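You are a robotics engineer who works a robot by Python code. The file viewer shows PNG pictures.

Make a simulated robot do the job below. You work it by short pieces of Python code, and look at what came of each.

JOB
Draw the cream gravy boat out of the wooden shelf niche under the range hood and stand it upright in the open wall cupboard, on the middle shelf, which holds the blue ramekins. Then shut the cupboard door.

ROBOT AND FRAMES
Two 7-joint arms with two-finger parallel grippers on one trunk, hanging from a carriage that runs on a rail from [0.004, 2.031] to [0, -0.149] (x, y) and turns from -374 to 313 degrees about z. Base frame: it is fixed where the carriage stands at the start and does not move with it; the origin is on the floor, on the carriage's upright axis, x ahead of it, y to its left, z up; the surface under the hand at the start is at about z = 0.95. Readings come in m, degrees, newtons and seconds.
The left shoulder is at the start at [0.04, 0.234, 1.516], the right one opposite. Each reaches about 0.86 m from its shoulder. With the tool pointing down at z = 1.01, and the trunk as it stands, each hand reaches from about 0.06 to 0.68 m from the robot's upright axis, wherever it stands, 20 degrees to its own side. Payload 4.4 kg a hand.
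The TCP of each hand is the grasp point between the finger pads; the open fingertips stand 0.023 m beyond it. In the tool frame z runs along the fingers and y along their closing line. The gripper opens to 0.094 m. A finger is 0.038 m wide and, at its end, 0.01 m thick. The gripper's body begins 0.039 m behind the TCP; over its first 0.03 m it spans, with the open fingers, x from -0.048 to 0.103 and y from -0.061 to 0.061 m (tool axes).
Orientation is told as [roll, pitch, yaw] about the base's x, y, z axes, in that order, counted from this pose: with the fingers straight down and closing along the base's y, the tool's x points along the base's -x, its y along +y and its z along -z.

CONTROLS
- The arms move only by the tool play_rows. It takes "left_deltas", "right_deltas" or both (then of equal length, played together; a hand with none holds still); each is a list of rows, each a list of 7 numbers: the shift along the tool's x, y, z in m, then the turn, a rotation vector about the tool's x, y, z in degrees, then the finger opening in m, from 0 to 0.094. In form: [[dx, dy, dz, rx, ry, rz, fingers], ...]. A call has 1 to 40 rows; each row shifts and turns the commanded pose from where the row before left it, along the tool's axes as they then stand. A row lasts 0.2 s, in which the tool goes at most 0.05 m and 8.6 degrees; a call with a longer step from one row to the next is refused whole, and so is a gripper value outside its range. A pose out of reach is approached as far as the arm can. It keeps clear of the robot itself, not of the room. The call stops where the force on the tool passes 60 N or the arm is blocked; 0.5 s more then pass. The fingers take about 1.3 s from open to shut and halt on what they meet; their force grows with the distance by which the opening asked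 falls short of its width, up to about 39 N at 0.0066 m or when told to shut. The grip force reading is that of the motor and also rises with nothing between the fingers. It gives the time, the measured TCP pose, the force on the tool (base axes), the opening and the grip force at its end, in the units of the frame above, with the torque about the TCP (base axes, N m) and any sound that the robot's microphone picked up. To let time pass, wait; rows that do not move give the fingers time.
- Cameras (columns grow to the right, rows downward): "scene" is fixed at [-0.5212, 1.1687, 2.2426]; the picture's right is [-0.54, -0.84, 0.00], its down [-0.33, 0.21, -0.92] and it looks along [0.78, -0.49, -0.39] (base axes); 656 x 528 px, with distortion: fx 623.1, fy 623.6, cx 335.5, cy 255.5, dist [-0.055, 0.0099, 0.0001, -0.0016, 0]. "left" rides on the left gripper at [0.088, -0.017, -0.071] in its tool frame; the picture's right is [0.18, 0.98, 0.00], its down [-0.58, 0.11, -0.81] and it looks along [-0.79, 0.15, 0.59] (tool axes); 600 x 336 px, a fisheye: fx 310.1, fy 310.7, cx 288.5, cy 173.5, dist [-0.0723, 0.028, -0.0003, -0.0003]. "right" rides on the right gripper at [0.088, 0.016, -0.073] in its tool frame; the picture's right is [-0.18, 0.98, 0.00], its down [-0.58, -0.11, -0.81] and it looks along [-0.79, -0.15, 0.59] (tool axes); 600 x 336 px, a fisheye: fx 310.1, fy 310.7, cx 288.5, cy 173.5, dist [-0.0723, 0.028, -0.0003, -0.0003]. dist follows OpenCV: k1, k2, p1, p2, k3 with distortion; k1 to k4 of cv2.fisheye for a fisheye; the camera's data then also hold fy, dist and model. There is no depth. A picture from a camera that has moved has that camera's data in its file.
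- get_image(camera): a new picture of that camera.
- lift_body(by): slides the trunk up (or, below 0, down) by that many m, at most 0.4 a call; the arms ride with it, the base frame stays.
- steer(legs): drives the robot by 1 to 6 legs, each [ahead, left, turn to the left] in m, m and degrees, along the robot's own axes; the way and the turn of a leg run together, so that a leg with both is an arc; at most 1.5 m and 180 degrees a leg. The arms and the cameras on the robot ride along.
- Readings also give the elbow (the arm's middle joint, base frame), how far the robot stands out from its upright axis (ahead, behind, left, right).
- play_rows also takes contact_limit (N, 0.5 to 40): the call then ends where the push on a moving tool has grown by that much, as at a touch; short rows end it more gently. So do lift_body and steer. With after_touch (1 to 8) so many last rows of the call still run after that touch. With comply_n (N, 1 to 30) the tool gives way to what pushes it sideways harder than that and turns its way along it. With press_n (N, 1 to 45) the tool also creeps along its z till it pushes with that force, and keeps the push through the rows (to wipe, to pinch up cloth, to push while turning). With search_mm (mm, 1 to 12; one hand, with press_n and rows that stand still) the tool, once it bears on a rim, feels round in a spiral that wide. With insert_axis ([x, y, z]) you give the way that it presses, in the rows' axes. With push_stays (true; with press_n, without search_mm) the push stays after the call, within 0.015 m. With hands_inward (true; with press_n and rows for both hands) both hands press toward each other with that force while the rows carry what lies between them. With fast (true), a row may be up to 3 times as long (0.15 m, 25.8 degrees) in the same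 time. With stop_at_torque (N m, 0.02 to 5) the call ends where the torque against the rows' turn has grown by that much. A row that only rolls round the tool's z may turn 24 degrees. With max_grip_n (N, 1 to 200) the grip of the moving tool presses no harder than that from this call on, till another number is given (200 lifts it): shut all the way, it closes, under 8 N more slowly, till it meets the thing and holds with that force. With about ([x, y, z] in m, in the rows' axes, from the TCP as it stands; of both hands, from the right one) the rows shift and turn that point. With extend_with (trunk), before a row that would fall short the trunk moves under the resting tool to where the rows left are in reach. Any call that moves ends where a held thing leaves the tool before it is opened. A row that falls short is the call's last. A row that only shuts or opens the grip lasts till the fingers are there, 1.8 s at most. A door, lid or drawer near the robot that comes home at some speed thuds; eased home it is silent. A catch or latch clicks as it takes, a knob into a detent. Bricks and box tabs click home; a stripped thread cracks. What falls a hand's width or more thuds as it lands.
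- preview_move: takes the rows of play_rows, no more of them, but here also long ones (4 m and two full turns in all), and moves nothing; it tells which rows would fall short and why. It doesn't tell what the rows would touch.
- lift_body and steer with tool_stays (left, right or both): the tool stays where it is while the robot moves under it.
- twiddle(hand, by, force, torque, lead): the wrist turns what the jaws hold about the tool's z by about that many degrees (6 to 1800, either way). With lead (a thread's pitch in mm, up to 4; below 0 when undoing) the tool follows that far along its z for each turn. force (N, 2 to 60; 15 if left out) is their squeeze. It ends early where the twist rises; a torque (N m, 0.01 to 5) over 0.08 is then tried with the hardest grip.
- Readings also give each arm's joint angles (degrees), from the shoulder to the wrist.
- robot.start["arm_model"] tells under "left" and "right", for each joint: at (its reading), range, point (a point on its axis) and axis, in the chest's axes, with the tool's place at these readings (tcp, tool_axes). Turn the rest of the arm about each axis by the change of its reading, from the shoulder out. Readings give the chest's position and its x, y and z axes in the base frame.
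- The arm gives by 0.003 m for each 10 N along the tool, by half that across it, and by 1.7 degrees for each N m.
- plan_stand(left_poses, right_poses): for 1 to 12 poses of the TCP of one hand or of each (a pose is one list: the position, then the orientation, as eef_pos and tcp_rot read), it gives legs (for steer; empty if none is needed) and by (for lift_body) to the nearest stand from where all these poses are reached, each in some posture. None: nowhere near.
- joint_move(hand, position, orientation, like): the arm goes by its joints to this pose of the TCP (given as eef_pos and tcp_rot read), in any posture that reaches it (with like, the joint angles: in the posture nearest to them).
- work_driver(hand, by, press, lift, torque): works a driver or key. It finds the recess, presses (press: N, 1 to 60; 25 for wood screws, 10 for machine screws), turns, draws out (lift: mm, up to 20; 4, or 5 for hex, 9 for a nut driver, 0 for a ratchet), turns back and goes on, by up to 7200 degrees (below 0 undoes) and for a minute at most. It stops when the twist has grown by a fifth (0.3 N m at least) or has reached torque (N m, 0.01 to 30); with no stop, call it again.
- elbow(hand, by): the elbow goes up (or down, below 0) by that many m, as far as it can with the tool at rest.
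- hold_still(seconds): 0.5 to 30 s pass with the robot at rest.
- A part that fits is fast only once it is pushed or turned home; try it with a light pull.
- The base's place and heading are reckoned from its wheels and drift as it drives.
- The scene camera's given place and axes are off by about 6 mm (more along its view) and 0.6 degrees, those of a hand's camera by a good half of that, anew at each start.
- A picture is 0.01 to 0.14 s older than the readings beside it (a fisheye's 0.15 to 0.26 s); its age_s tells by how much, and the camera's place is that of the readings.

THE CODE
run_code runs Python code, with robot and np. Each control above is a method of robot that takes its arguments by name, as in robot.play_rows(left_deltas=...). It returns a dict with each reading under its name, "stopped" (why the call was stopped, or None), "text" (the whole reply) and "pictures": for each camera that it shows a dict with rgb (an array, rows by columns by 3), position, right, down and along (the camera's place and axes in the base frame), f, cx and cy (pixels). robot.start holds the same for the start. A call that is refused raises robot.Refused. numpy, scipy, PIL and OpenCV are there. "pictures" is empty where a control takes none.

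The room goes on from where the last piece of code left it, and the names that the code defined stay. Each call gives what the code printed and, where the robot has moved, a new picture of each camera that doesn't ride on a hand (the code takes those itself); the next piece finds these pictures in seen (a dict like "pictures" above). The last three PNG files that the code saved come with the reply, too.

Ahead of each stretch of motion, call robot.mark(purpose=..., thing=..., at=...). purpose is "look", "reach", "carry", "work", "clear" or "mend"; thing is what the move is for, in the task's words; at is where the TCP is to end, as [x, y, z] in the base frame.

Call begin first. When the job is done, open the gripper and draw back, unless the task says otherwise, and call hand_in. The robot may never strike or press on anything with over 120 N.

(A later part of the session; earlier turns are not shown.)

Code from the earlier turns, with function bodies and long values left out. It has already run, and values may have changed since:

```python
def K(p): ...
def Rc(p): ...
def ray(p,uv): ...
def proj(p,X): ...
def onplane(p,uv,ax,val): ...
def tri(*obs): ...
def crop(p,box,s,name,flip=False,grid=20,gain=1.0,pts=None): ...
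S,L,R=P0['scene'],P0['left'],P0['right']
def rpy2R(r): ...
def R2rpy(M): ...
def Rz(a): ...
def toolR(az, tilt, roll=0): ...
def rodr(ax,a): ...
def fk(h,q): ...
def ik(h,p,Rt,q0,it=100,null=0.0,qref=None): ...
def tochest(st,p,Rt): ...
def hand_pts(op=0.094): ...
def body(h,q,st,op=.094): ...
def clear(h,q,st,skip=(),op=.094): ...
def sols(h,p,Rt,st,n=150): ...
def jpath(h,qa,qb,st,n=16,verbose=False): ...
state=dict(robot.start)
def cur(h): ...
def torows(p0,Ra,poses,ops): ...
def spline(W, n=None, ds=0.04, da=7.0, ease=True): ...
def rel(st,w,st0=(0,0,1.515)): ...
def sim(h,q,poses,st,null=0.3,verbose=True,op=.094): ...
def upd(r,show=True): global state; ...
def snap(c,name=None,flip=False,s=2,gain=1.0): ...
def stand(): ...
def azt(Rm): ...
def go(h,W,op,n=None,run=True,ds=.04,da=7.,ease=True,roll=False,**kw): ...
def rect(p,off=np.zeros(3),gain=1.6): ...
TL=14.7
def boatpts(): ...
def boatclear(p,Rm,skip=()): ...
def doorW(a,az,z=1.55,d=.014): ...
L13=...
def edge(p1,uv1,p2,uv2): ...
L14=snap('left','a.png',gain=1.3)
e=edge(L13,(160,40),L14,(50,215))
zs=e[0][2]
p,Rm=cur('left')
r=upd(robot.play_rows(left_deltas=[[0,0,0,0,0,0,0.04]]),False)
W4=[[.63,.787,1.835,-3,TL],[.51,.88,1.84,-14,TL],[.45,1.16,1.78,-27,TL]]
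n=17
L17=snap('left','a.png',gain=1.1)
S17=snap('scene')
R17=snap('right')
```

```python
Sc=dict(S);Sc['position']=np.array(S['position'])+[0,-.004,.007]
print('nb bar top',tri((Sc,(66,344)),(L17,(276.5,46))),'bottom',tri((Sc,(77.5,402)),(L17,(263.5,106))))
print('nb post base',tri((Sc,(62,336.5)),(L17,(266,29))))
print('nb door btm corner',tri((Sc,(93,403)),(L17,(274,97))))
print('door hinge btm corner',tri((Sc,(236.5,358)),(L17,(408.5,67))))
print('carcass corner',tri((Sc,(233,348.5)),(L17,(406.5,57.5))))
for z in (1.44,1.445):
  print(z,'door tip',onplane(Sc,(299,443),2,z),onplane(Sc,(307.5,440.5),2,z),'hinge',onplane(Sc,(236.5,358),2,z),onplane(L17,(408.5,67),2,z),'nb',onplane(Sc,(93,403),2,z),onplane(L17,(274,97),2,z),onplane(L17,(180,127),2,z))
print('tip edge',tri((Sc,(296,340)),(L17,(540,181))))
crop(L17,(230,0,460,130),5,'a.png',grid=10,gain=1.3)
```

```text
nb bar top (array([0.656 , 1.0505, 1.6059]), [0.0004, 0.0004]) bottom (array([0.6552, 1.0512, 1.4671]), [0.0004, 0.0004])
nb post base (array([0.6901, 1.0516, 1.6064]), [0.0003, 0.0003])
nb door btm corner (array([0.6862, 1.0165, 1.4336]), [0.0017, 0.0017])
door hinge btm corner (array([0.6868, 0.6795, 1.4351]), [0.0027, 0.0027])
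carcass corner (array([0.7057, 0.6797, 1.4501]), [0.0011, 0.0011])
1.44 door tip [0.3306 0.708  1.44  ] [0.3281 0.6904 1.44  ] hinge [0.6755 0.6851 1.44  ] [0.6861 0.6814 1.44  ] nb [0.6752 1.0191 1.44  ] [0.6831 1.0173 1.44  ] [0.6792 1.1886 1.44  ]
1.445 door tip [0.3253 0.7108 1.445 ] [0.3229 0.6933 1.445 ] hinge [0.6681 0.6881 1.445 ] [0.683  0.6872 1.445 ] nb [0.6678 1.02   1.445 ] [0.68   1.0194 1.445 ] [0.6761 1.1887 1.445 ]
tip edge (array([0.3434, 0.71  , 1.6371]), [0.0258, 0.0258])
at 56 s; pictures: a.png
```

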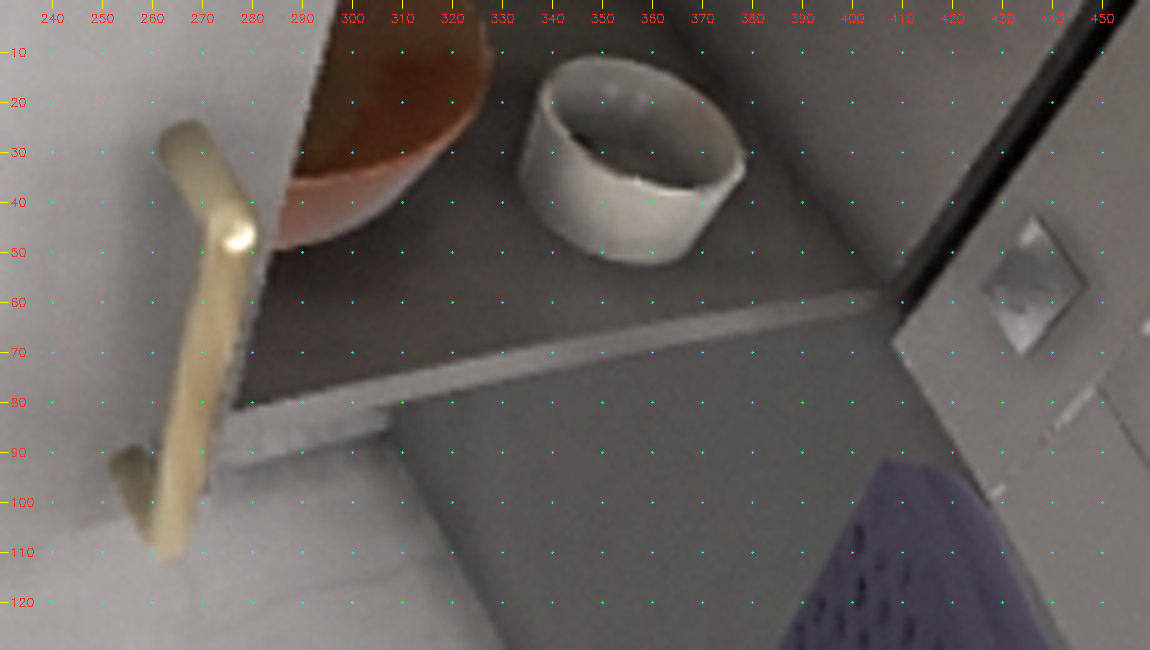

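```python
hinge=np.array([.685,.663]);h0=np.array([.363,.655])
def doorW(a,az,z=1.537,d=.012):
    v=Rz(-a)[:2,:2]@(h0-hinge)+hinge;return [v[0]-d*np.cos(np.radians(az)),v[1]-d*np.sin(np.radians(az)),z,az,0,180]
pr,Rr0=cur('right');qR=np.array(state['right_joint angles']);st=stand()
pre=doorW(0,86,d=.055)
ps=spline([list(pr)+azt(Rr0)+[180],pre],n=6)+spline([pre]+[doorW(a,86-a*60/86) for a in np.linspace(0,87,10)],n=26)
pv=robot.preview_move(right_deltas=torows(pr,Rr0,ps,.05))['text'];print(pv)
sim('right',qR,ps,st)
if pv.startswith('every'):
    robot.mark(purpose='reach',thing='cupboard door',at=[float(v) for v in doorW(0,86)[:3]])
    go('right',[pre],.05,roll=True,ds=.03)
    R18=snap('right','a.png',True)
```

```text
every row is in reach
0 [0.36 0.51 1.45] [ 103.   73. -116.  129.    8.   34.   72.] 0.0 [0.11 0.14 1.53] (0.082, 'pilL', 'hand')
3 [0.36 0.58 1.51] [ 98.  67. -99. 133.   6.  25.  84.] 0.0 [0.16 0.15 1.53] (0.06, 'hdl', 'hand')
6 [0.36 0.61 1.54] [ 97.  62. -93. 133.   5.  21.  89.] 0.0 [0.18 0.16 1.54] (0.043, 'hdl', 'hand')
9 [0.36 0.67 1.54] [ 95.  52. -91. 134.   5.   8.  89.] 0.0 [0.24 0.2  1.54] (0.0, 'door', 'hand')
12 [0.37 0.73 1.54] [ 92.  40. -88. 136.   8. -15.  85.] 0.0 [0.3  0.25 1.53] (0.0, 'door', 'hand')
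15 [0.39 0.79 1.54] [ 89.  27. -84. 132.  10. -32.  81.] 0.0 [0.35 0.32 1.51] (-0.032, 'hdl', 'fore')
18 [0.43 0.85 1.54] [ 85.  15. -82. 123.   9. -44.  78.] 0.0 [0.37 0.39 1.49] (-0.05, 'hdl', 'fore')
21 [0.47 0.9  1.54] [ 83.   5. -80. 111.   7. -50.  75.] 0.0 [0.39 0.46 1.48] (-0.044, 'door', 'fore')
24 [0.52 0.94 1.54] [ 82.  -3. -79.  97.   4. -52.  74.] 0.0 [0.39 0.51 1.47] (-0.046, 'door', 'fore')
27 [0.58 0.97 1.54] [ 83. -11. -79.  80.   0. -51.  76.] 0.0 [0.38 0.56 1.48] (-0.041, 'door', 'fore')
30 [0.64 0.98 1.54] [ 85. -18. -79.  62.  -2. -48.  78.] 0.0 [0.37 0.61 1.49] (-0.05, 'door', 'fore')
31 [0.65 0.98 1.54] [ 86. -19. -80.  60.  -2. -47.  79.] 0.0 [0.37 0.61 1.5 ] (-0.047, 'door', 'fore')
7 every row is in reach
clock: 57.4
left_eef_pos: [0.4489, 1.1616, 1.7783]
left_tcp_rot: [-0.2, 75.5, 153.3]
left_ft_force: [-0.3, -0.1, -0.3]
left_ft_torque: [-0.01, 0.04, 0.01]
left_opening: 0.0943
left_grasp_force: 0.1
left_joint angles: [81.7, 81.4, -20.1, 106.5, -82.5, 74.3, 9.8]
left_elbow: [0.1741, 1.3228, 1.5353]
right_eef_pos: [0.3588, 0.5991, 1.537]
right_tcp_rot: [-39.9, -89.9, 125.9]
right_ft_force: [0.5, 0.4, -0.4]
right_ft_torque: [0.03, 0.01, 0.01]
right_opening: 0.0499
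right_grasp_force: 0.1
right_joint angles: [112.0, 61.8, -111.1, 133.6, 24.9, 23.9, 69.7]
right_elbow: [0.1736, 0.1652, 1.5789]
right joints allow a turn about the tool's z of: [130.0, -330.0]
trunk travel left (down, up): [-0.652, 0.118]
robot x, y, heading: [-0.0032, 0.7397, -6.3]
stands out: [0.444, 0.094, 0.673, 0.623]
chest position: [0.002, 0.7356, 1.5145]
chest axes: [[0.9944, -0.1057, 0.0], [0.1057, 0.9944, 0.0], [0.0, 0.0, 1.0]]
at 57 s; pictures: scene, a.png
```

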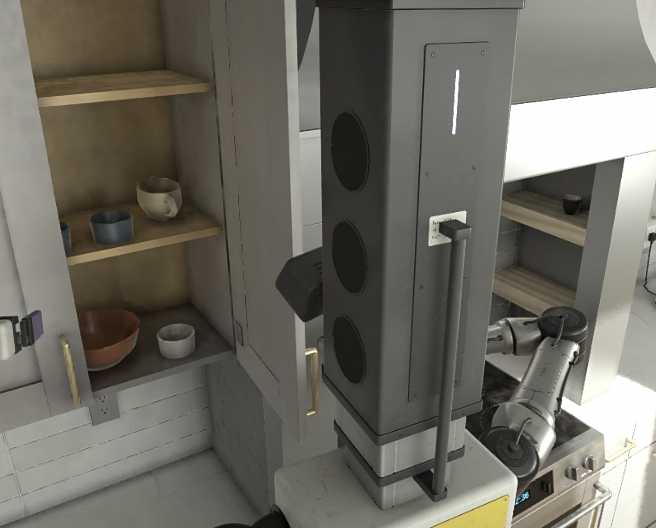

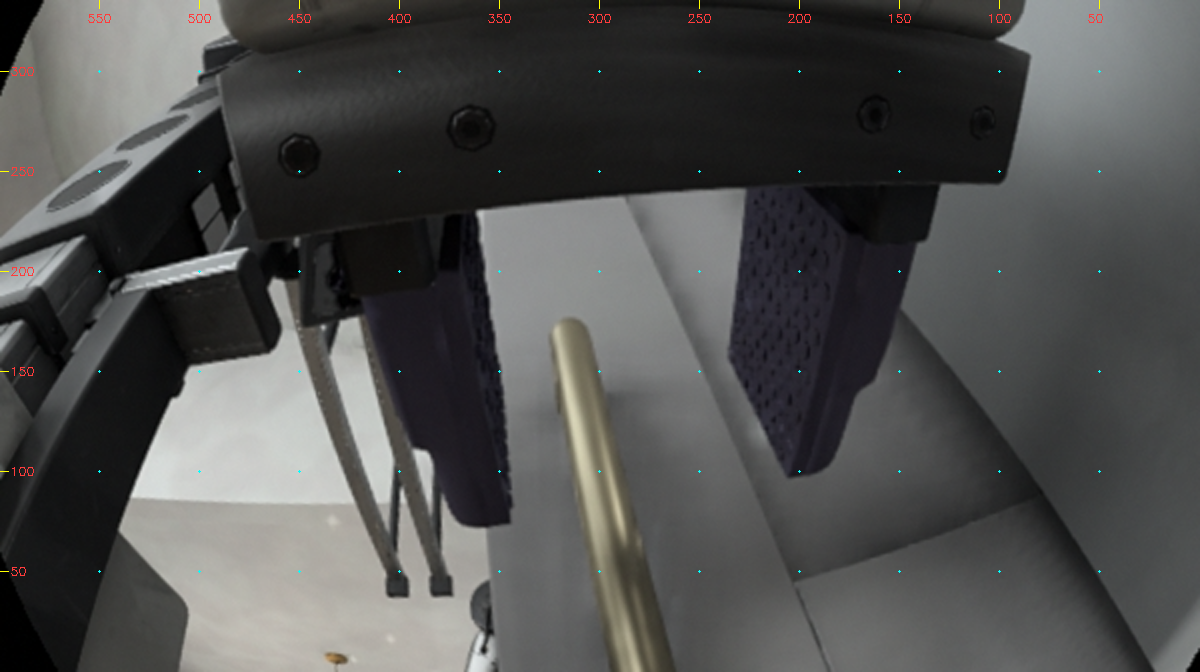

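```python
crop(R18,(190,0,370,190),5,'a.png',flip=True,grid=10,gain=1.4)
def vline(*obs):
    A=[];b=[]
    for p_,uv in obs:
        o,d=ray(p_,uv);n=np.array([-d[1],d[0]]);n/=np.linalg.norm(n);A.append(n);b.append(n@o[:2])
    x=np.linalg.lstsq(np.array(A),np.array(b),rcond=None)[0];return x,np.array(A)@x-b
print(vline((R18,(299,100)),(R18,(281,10)),(R18,(312,160)),(Sc,(315.3,380))))
print(vline((R17,(337,105)),(Sc,(315.3,380))))
print('top',tri((R18,(314.5,168)),(R17,(343,163.5))),tri((R18,(314.5,168)),(Sc,(315,350))))
print('panel corner',tri((R18,(203,45)),(R17,(281.5,83))))
print('door edge',vline((R18,(355,60)),(Sc,(305.5,390))))
p,Rm=cur('right')
print(proj(R18,[p+Rm@np.array([x,y,.029]) for x in(-.019,.019) for y in(-.025,.025)]))
```

```text
(array([0.3592, 0.6525]), array([ 0.0004, -0.0005,  0.0001, -0.    ]))
(array([0.3586, 0.6529]), array([ 0., -0.]))
top (array([0.3583, 0.6523, 1.614 ]), [0.0005, 0.0005]) (array([0.359 , 0.6533, 1.6168]), [0.0012, 0.0012])
panel corner (array([0.4138, 0.6823, 1.5266]), [0.0, 0.0])
door edge (array([0.3266, 0.6931]), array([-0.,  0.]))
[[244.6366 143.5517]
 [347.3323 130.7204]
 [218.9579  83.5571]
 [341.9977  64.3414]]
at 57 s; pictures: a.png
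```

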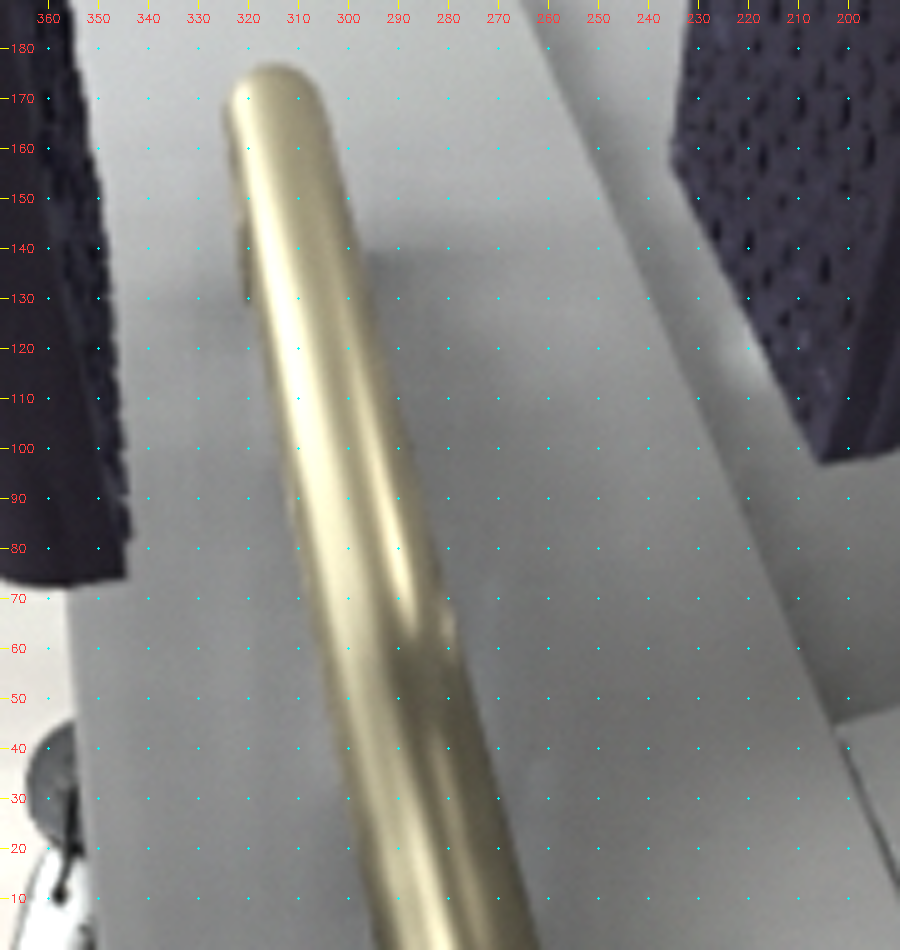

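```python
hinge=np.array([.678,.663]);h0=np.array([.357,.653])
p,Rm=cur('right');g=doorW(0,86,d=.008)
rows=torows(p,Rm,spline([list(p)+azt(Rm)+[180],g],n=4),[.05,.045,.04,.035])+[[0,0,0,0,0,0,0.0]]
r=upd(robot.play_rows(right_deltas=rows,max_grip_n=18),False);print({k:r[k] for k in r if k.startswith('right_')},r['stopped'])
R19=snap('right','a.png',True)
```

```text
{'right_eef_pos': [0.3553, 0.646, 1.5354], 'right_tcp_rot': [6.4, -89.9, 79.6], 'right_ft_force': [-0.4, -0.1, 0.3], 'right_ft_torque': [0.01, -0.02, -0.02], 'right_opening': 0.0133, 'right_grasp_force': 17.8, 'right_joint angles': [105.1, 55.2, -103.2, 134.8, 29.9, 15.3, 64.9], 'right_elbow': [0.2175, 0.1872, 1.5717]} None
at 60 s; pictures: scene, a.png
```

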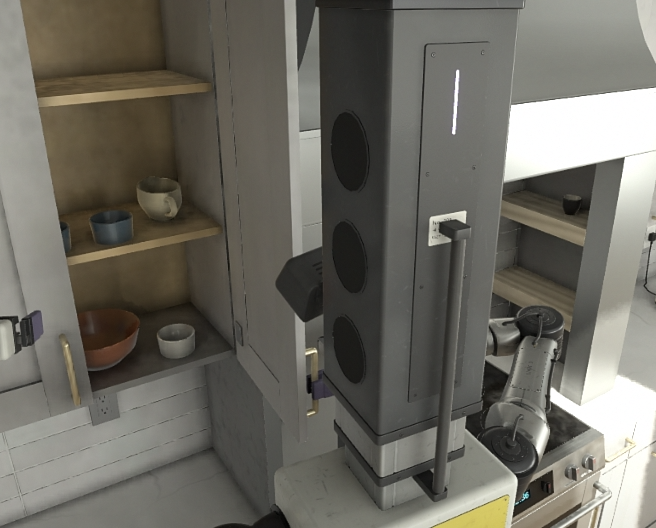

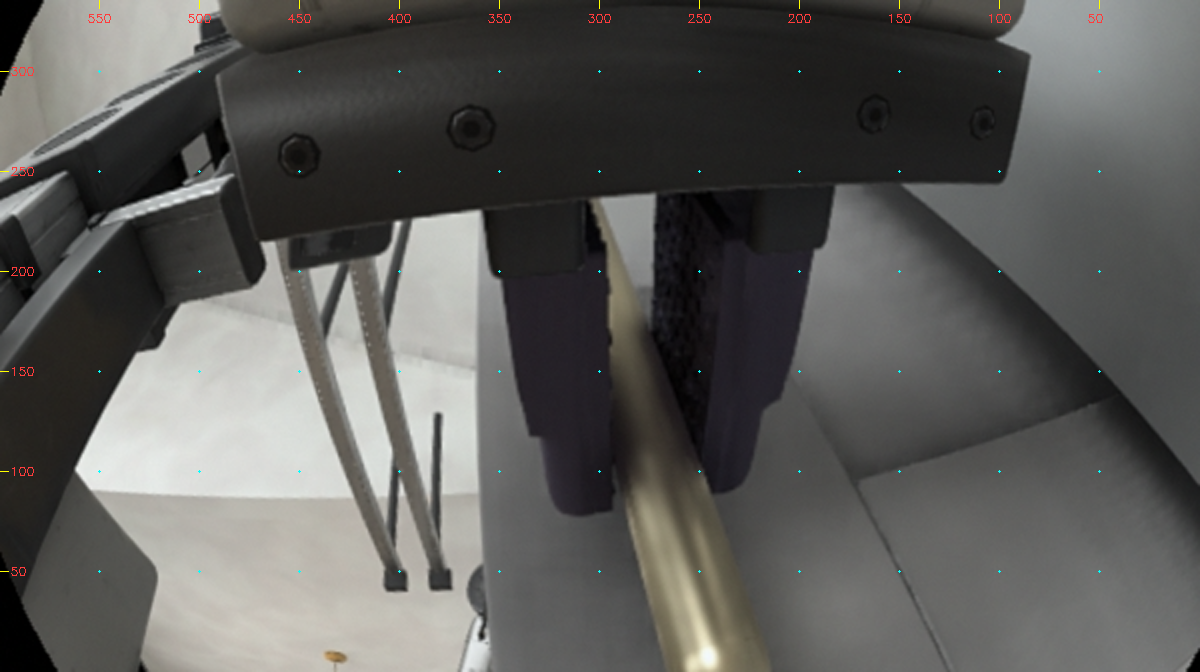

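```python
p,Rm=cur('right');az0=azt(Rm)[0]
h0=p[:2]+.008*Rm[:2,2]
n=22;w=np.ones(n);w[0]=w[-1]=.25;w[1]=w[-2]=.5;w[2]=w[-3]=.75
A=np.cumsum(w)/w.sum()*76
ps=[(np.array(v[:3]),toolR(*v[3:])) for v in[doorW(a,az0-a*60/86,z=p[2],d=.008) for a in A]]
rows=torows(p,Rm,ps,0.0)
pv=robot.preview_move(right_deltas=rows)['text'];print(pv,ps[-1][0])
if pv.startswith('every'):
    robot.mark(purpose='work',thing='cupboard door',at=[float(v) for v in doorW(86,26,d=.008)[:3]])
    upd(robot.play_rows(right_deltas=rows,comply_n=6))
    print(azt(cur('right')[1]))
    R20=snap('right','a.png',True);L20=snap('left','b.png')
```

```text
every row is in reach [0.5846 0.969  1.5354]
clock: 64.9
left_eef_pos: [0.449, 1.1615, 1.7782]
left_tcp_rot: [-0.2, 75.5, 153.3]
left_ft_force: [0.7, 0.3, -0.1]
left_ft_torque: [-0.01, -0.01, -0.01]
left_opening: 0.0943
left_grasp_force: 0.0
left_joint angles: [81.7, 81.4, -20.1, 106.5, -82.5, 74.3, 9.8]
left_elbow: [0.1737, 1.3225, 1.5322]
right_eef_pos: [0.5864, 0.9685, 1.5371]
right_tcp_rot: [23.9, -90.0, 8.8]
right_ft_force: [1.0, -0.1, -0.6]
right_ft_torque: [-0.2, 0.05, -0.08]
right_opening: 0.0133
right_grasp_force: 17.4
right_joint angles: [75.8, -13.7, -70.1, 79.6, -2.4, -51.7, 64.7]
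right_elbow: [0.375, 0.5773, 1.4379]
right joints allow a turn about the tool's z of: [130.0, -160.0]
trunk travel left (down, up): [-0.652, 0.118]
robot x, y, heading: [-0.0032, 0.7397, -6.3]
stands out: [0.586, 0.094, 0.673, 0.304]
chest position: [0.002, 0.7355, 1.5144]
chest axes: [[0.9944, -0.1058, 0.0], [0.1058, 0.9944, -0.0001], [0.0, 0.0001, 1.0]]
[32.7, 6.3611093629270335e-15]
at 65 s; pictures: scene, a.png, b.png
```

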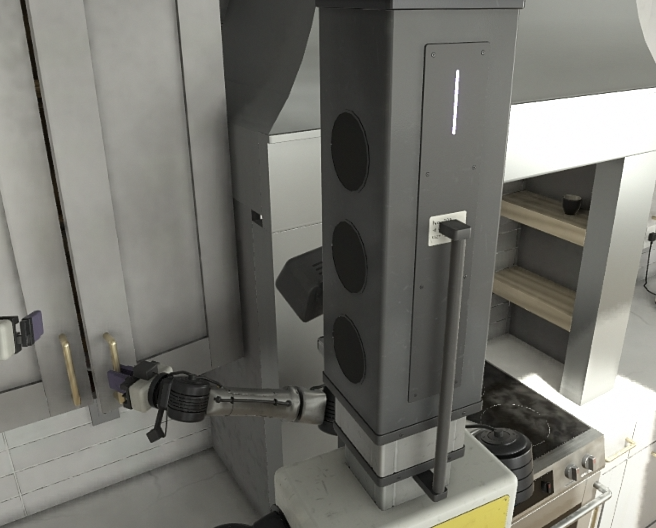

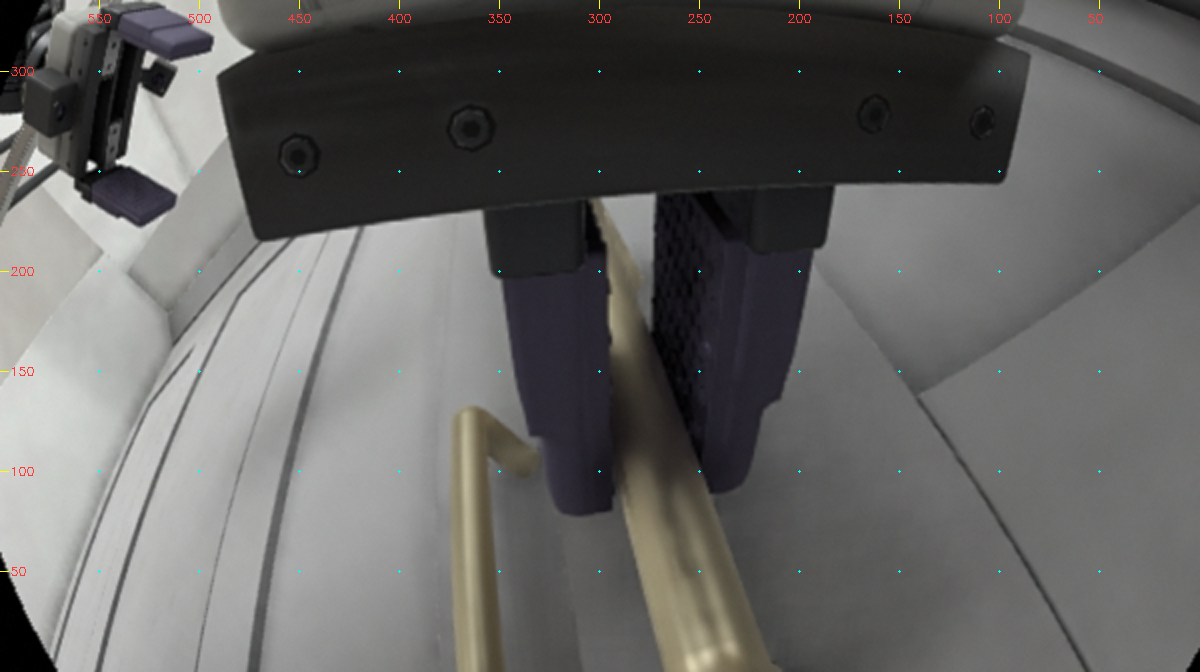

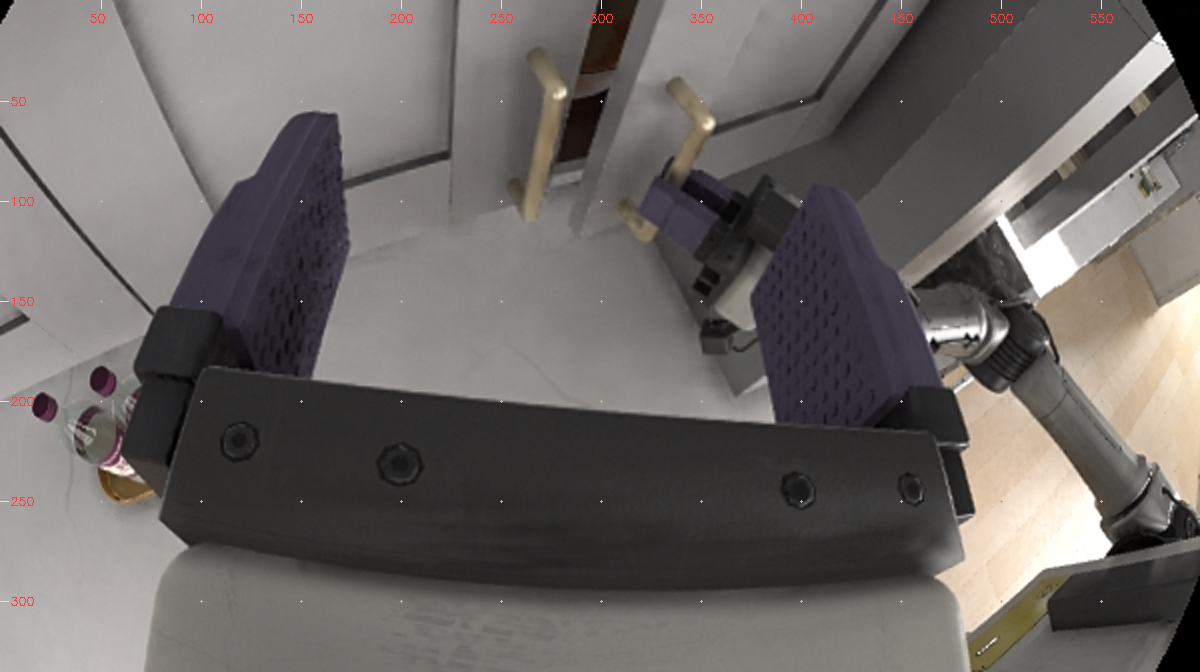

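```python
print('bar now',onplane(L20,(352.5,61),2,1.606),'neighbour',onplane(L20,(278.5,45.5),2,1.606))
p,Rm=cur('right');az0=azt(Rm)[0]
h0=p[:2]+.008*Rm[:2,2]
A=np.linspace(0,11.5,15)[1:]
ps=[(np.array(v[:3]),toolR(*v[3:])) for v in[doorW(a,az0-a*.4,z=p[2],d=.008) for a in A]]
rows=torows(p,Rm,ps,0.0)
pv=robot.preview_move(right_deltas=rows)['text'];print(pv,ps[-1][0])
if pv.startswith('every'):
    upd(robot.play_rows(right_deltas=rows,contact_limit=7))
    L21=snap('left','b.png');S21=snap('scene');crop(S21,(30,300,200,450),6,'a.png',grid=10)
```

```text
bar now [0.6082 0.9621 1.606 ] neighbour [0.6557 1.0478 1.606 ]
every row is in reach [0.6495 0.9798 1.5371]
clock: 67.6
left_eef_pos: [0.4485, 1.1611, 1.7775]
left_tcp_rot: [0.0, 75.5, 153.3]
left_ft_force: [-0.5, 0.6, 0.7]
left_ft_torque: [0.0, 0.0, 0.0]
left_opening: 0.0943
left_grasp_force: 0.1
left_joint angles: [81.7, 81.4, -20.1, 106.5, -82.5, 74.3, 9.8]
left_elbow: [0.174, 1.3232, 1.5341]
right_eef_pos: [0.6294, 0.9762, 1.5371]
right_tcp_rot: [9.3, -89.9, 20.2]
right_ft_force: [0.6, -4.3, 0.0]
right_ft_torque: [-0.01, -0.07, -0.03]
right_opening: 0.0133
right_grasp_force: 17.7
right_joint angles: [77.0, -17.8, -68.4, 67.7, -4.4, -46.8, 64.9]
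right_elbow: [0.3732, 0.6055, 1.4463]
right joints allow a turn about the tool's z of: [120.0, -300.0]
trunk travel left (down, up): [-0.652, 0.118]
robot x, y, heading: [-0.0032, 0.7397, -6.3]
stands out: [0.627, 0.094, 0.673, 0.307]
chest position: [0.0018, 0.7353, 1.5144]
chest axes: [[0.9944, -0.1057, -0.0002], [0.1057, 0.9944, -0.0005], [0.0003, 0.0004, 1.0]]
heard: click
stopped in row 11 (right hand): the force on the tool changed by as much as was asked; the commanded pose now lies on the row's line, as far along as the tool got
at 68 s; pictures: scene, b.png, a.png
```

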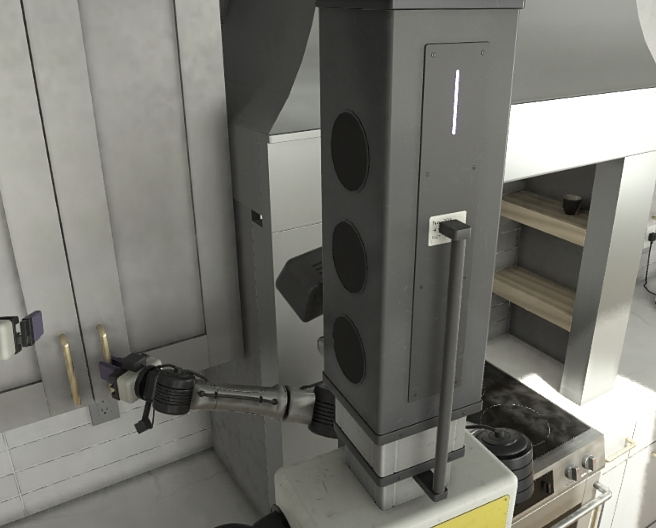

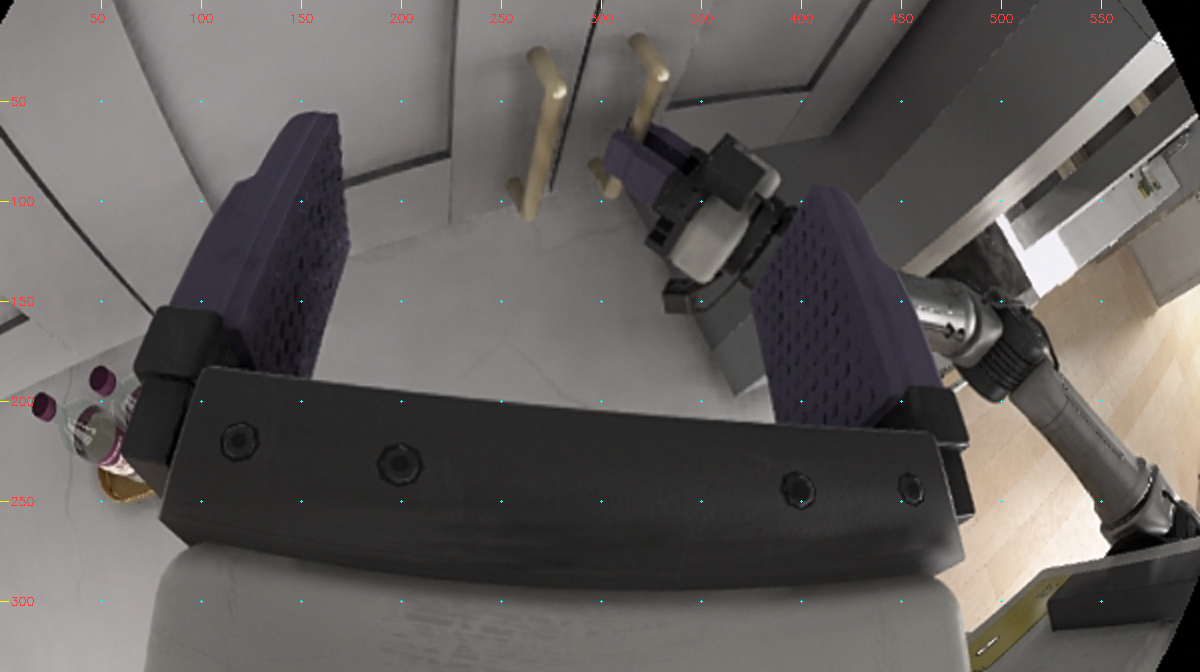

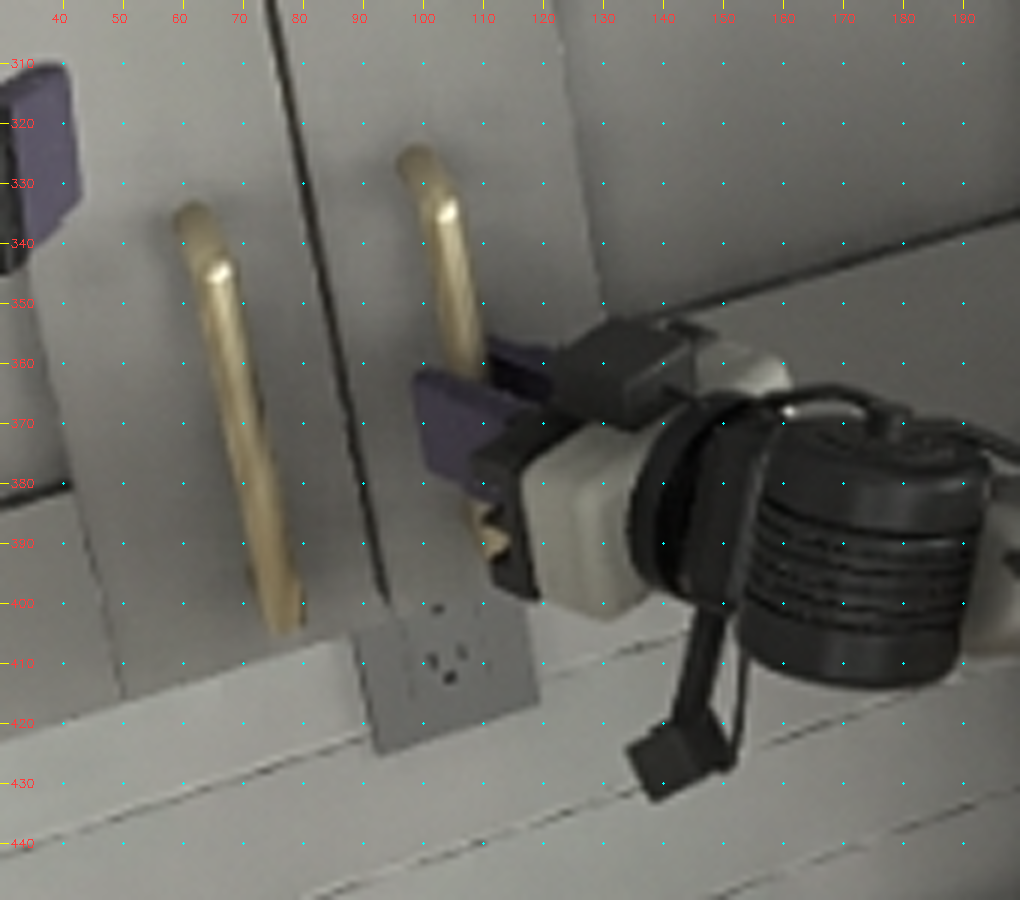

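```python
a=onplane(L21,(330,37.5),2,1.606);b=onplane(L21,(278.5,44.5),2,1.606);print(a,b)
a2=onplane(Sc,(104,334.3),2,1.606);b2=onplane(Sc,(66,344.3),2,1.606);print(a2,b2)
if abs(a[0]-b[0])<.005:
    p,Rm=cur('right');az0=azt(Rm)[0]
    e=[.46,.84,1.52,az0+12,0,180]
    robot.mark(purpose='clear',thing='cupboard door',at=e[:3])
    ps=spline([list(p)+[az0,0,180],list(p-.06*Rm[:,2])+[az0,0,180],e],n=10)
    rows=[[0,0,0,0,0,0,.03]]+torows(p,Rm,ps,[.03,.03,.03,.045,.06,.08,.094,.094,.094,.094])
    pv=robot.preview_move(right_deltas=rows)['text'];print(pv)
    if pv.startswith('every'):
        upd(robot.play_rows(right_deltas=rows))
        L22=snap('left','b.png');S22=snap('scene');crop(S22,(30,300,200,450),6,'a.png',grid=10)
```

```text
[0.6546 0.9713 1.606 ] [0.6569 1.0471 1.606 ]
[0.6548 0.9761 1.606 ] [0.6551 1.0504 1.606 ]
every row is in reach
clock: 70.6
left_eef_pos: [0.4486, 1.1613, 1.7778]
left_tcp_rot: [0.0, 75.5, 153.2]
left_ft_force: [1.2, -0.3, -0.3]
left_ft_torque: [0.02, 0.02, -0.02]
left_opening: 0.0943
left_grasp_force: 0.1
left_joint angles: [81.7, 81.4, -20.0, 106.5, -82.5, 74.3, 9.8]
left_elbow: [0.1767, 1.3255, 1.5337]
right_eef_pos: [0.458, 0.8408, 1.5199]
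right_tcp_rot: [141.9, -89.8, -100.4]
right_ft_force: [0.8, 0.1, -0.3]
right_ft_torque: [0.01, 0.0, 0.0]
right_opening: 0.0941
right_grasp_force: 0.1
right_joint angles: [67.8, 8.0, -69.1, 121.9, 3.2, -62.9, 60.9]
right_elbow: [0.3626, 0.4375, 1.3804]
right joints allow a turn about the tool's z of: [100.0, -220.0]
trunk travel left (down, up): [-0.652, 0.118]
robot x, y, heading: [-0.0032, 0.7397, -6.3]
stands out: [0.5, 0.094, 0.673, 0.336]
chest position: [0.002, 0.7356, 1.5144]
chest axes: [[0.9944, -0.1057, 0.0], [0.1057, 0.9944, 0.0], [0.0001, 0.0, 1.0]]
at 71 s; pictures: scene, b.png, a.png
```

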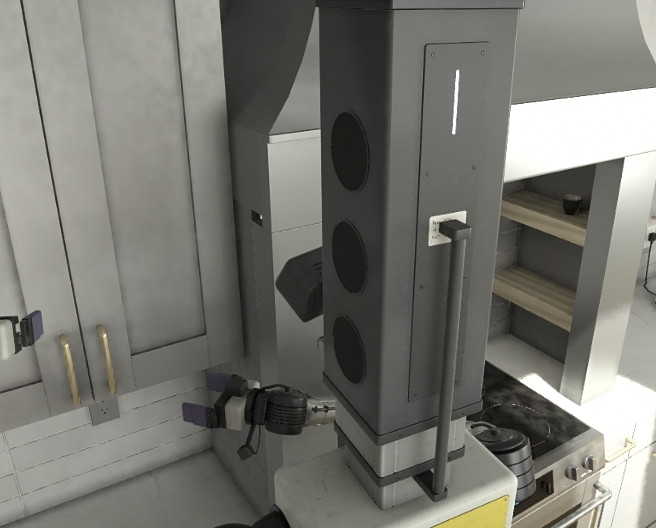

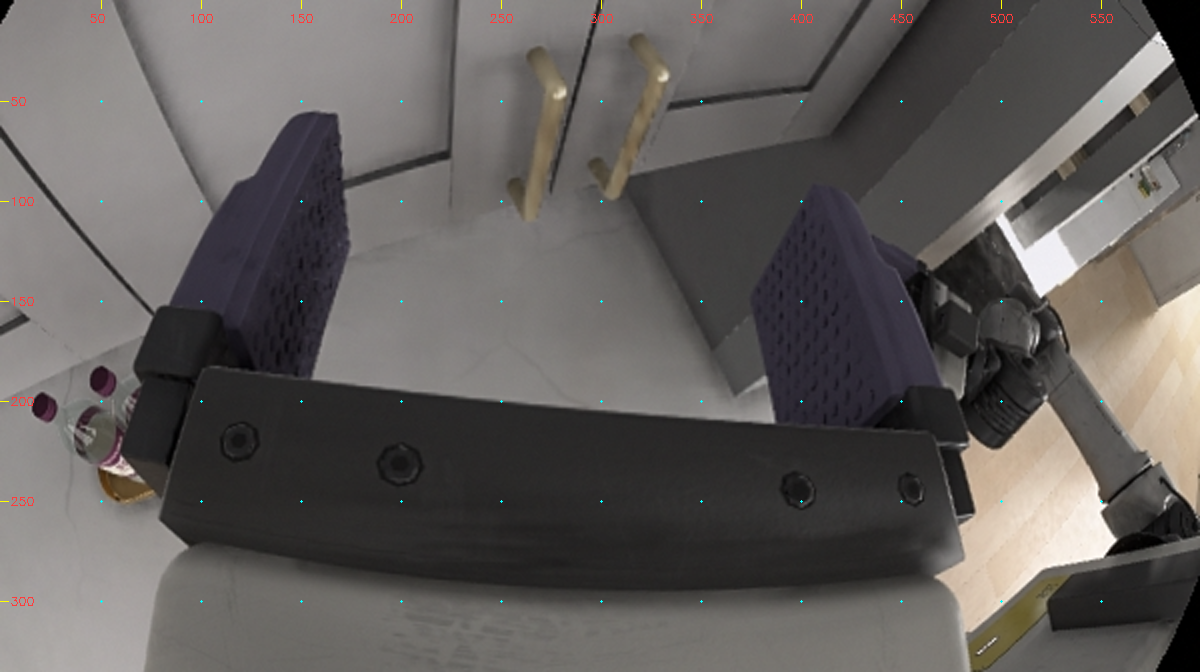

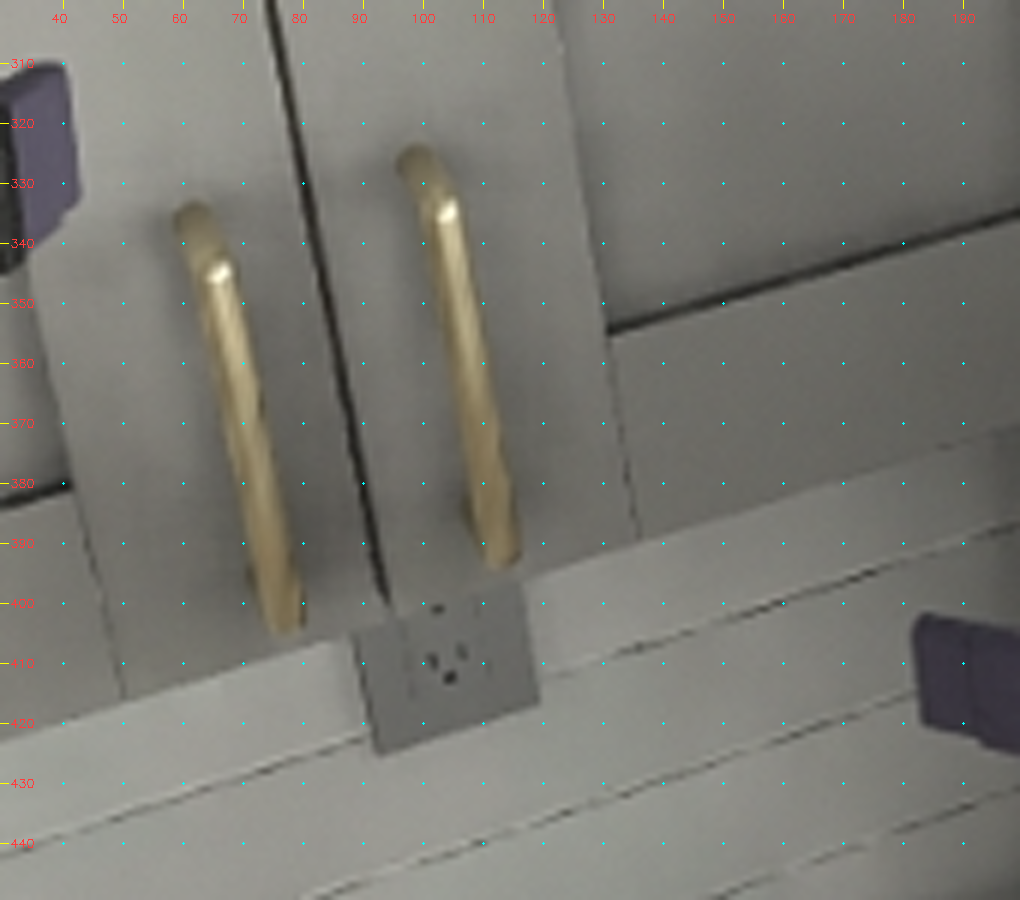

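Request:
hand_in()

```text
Handed in.
```

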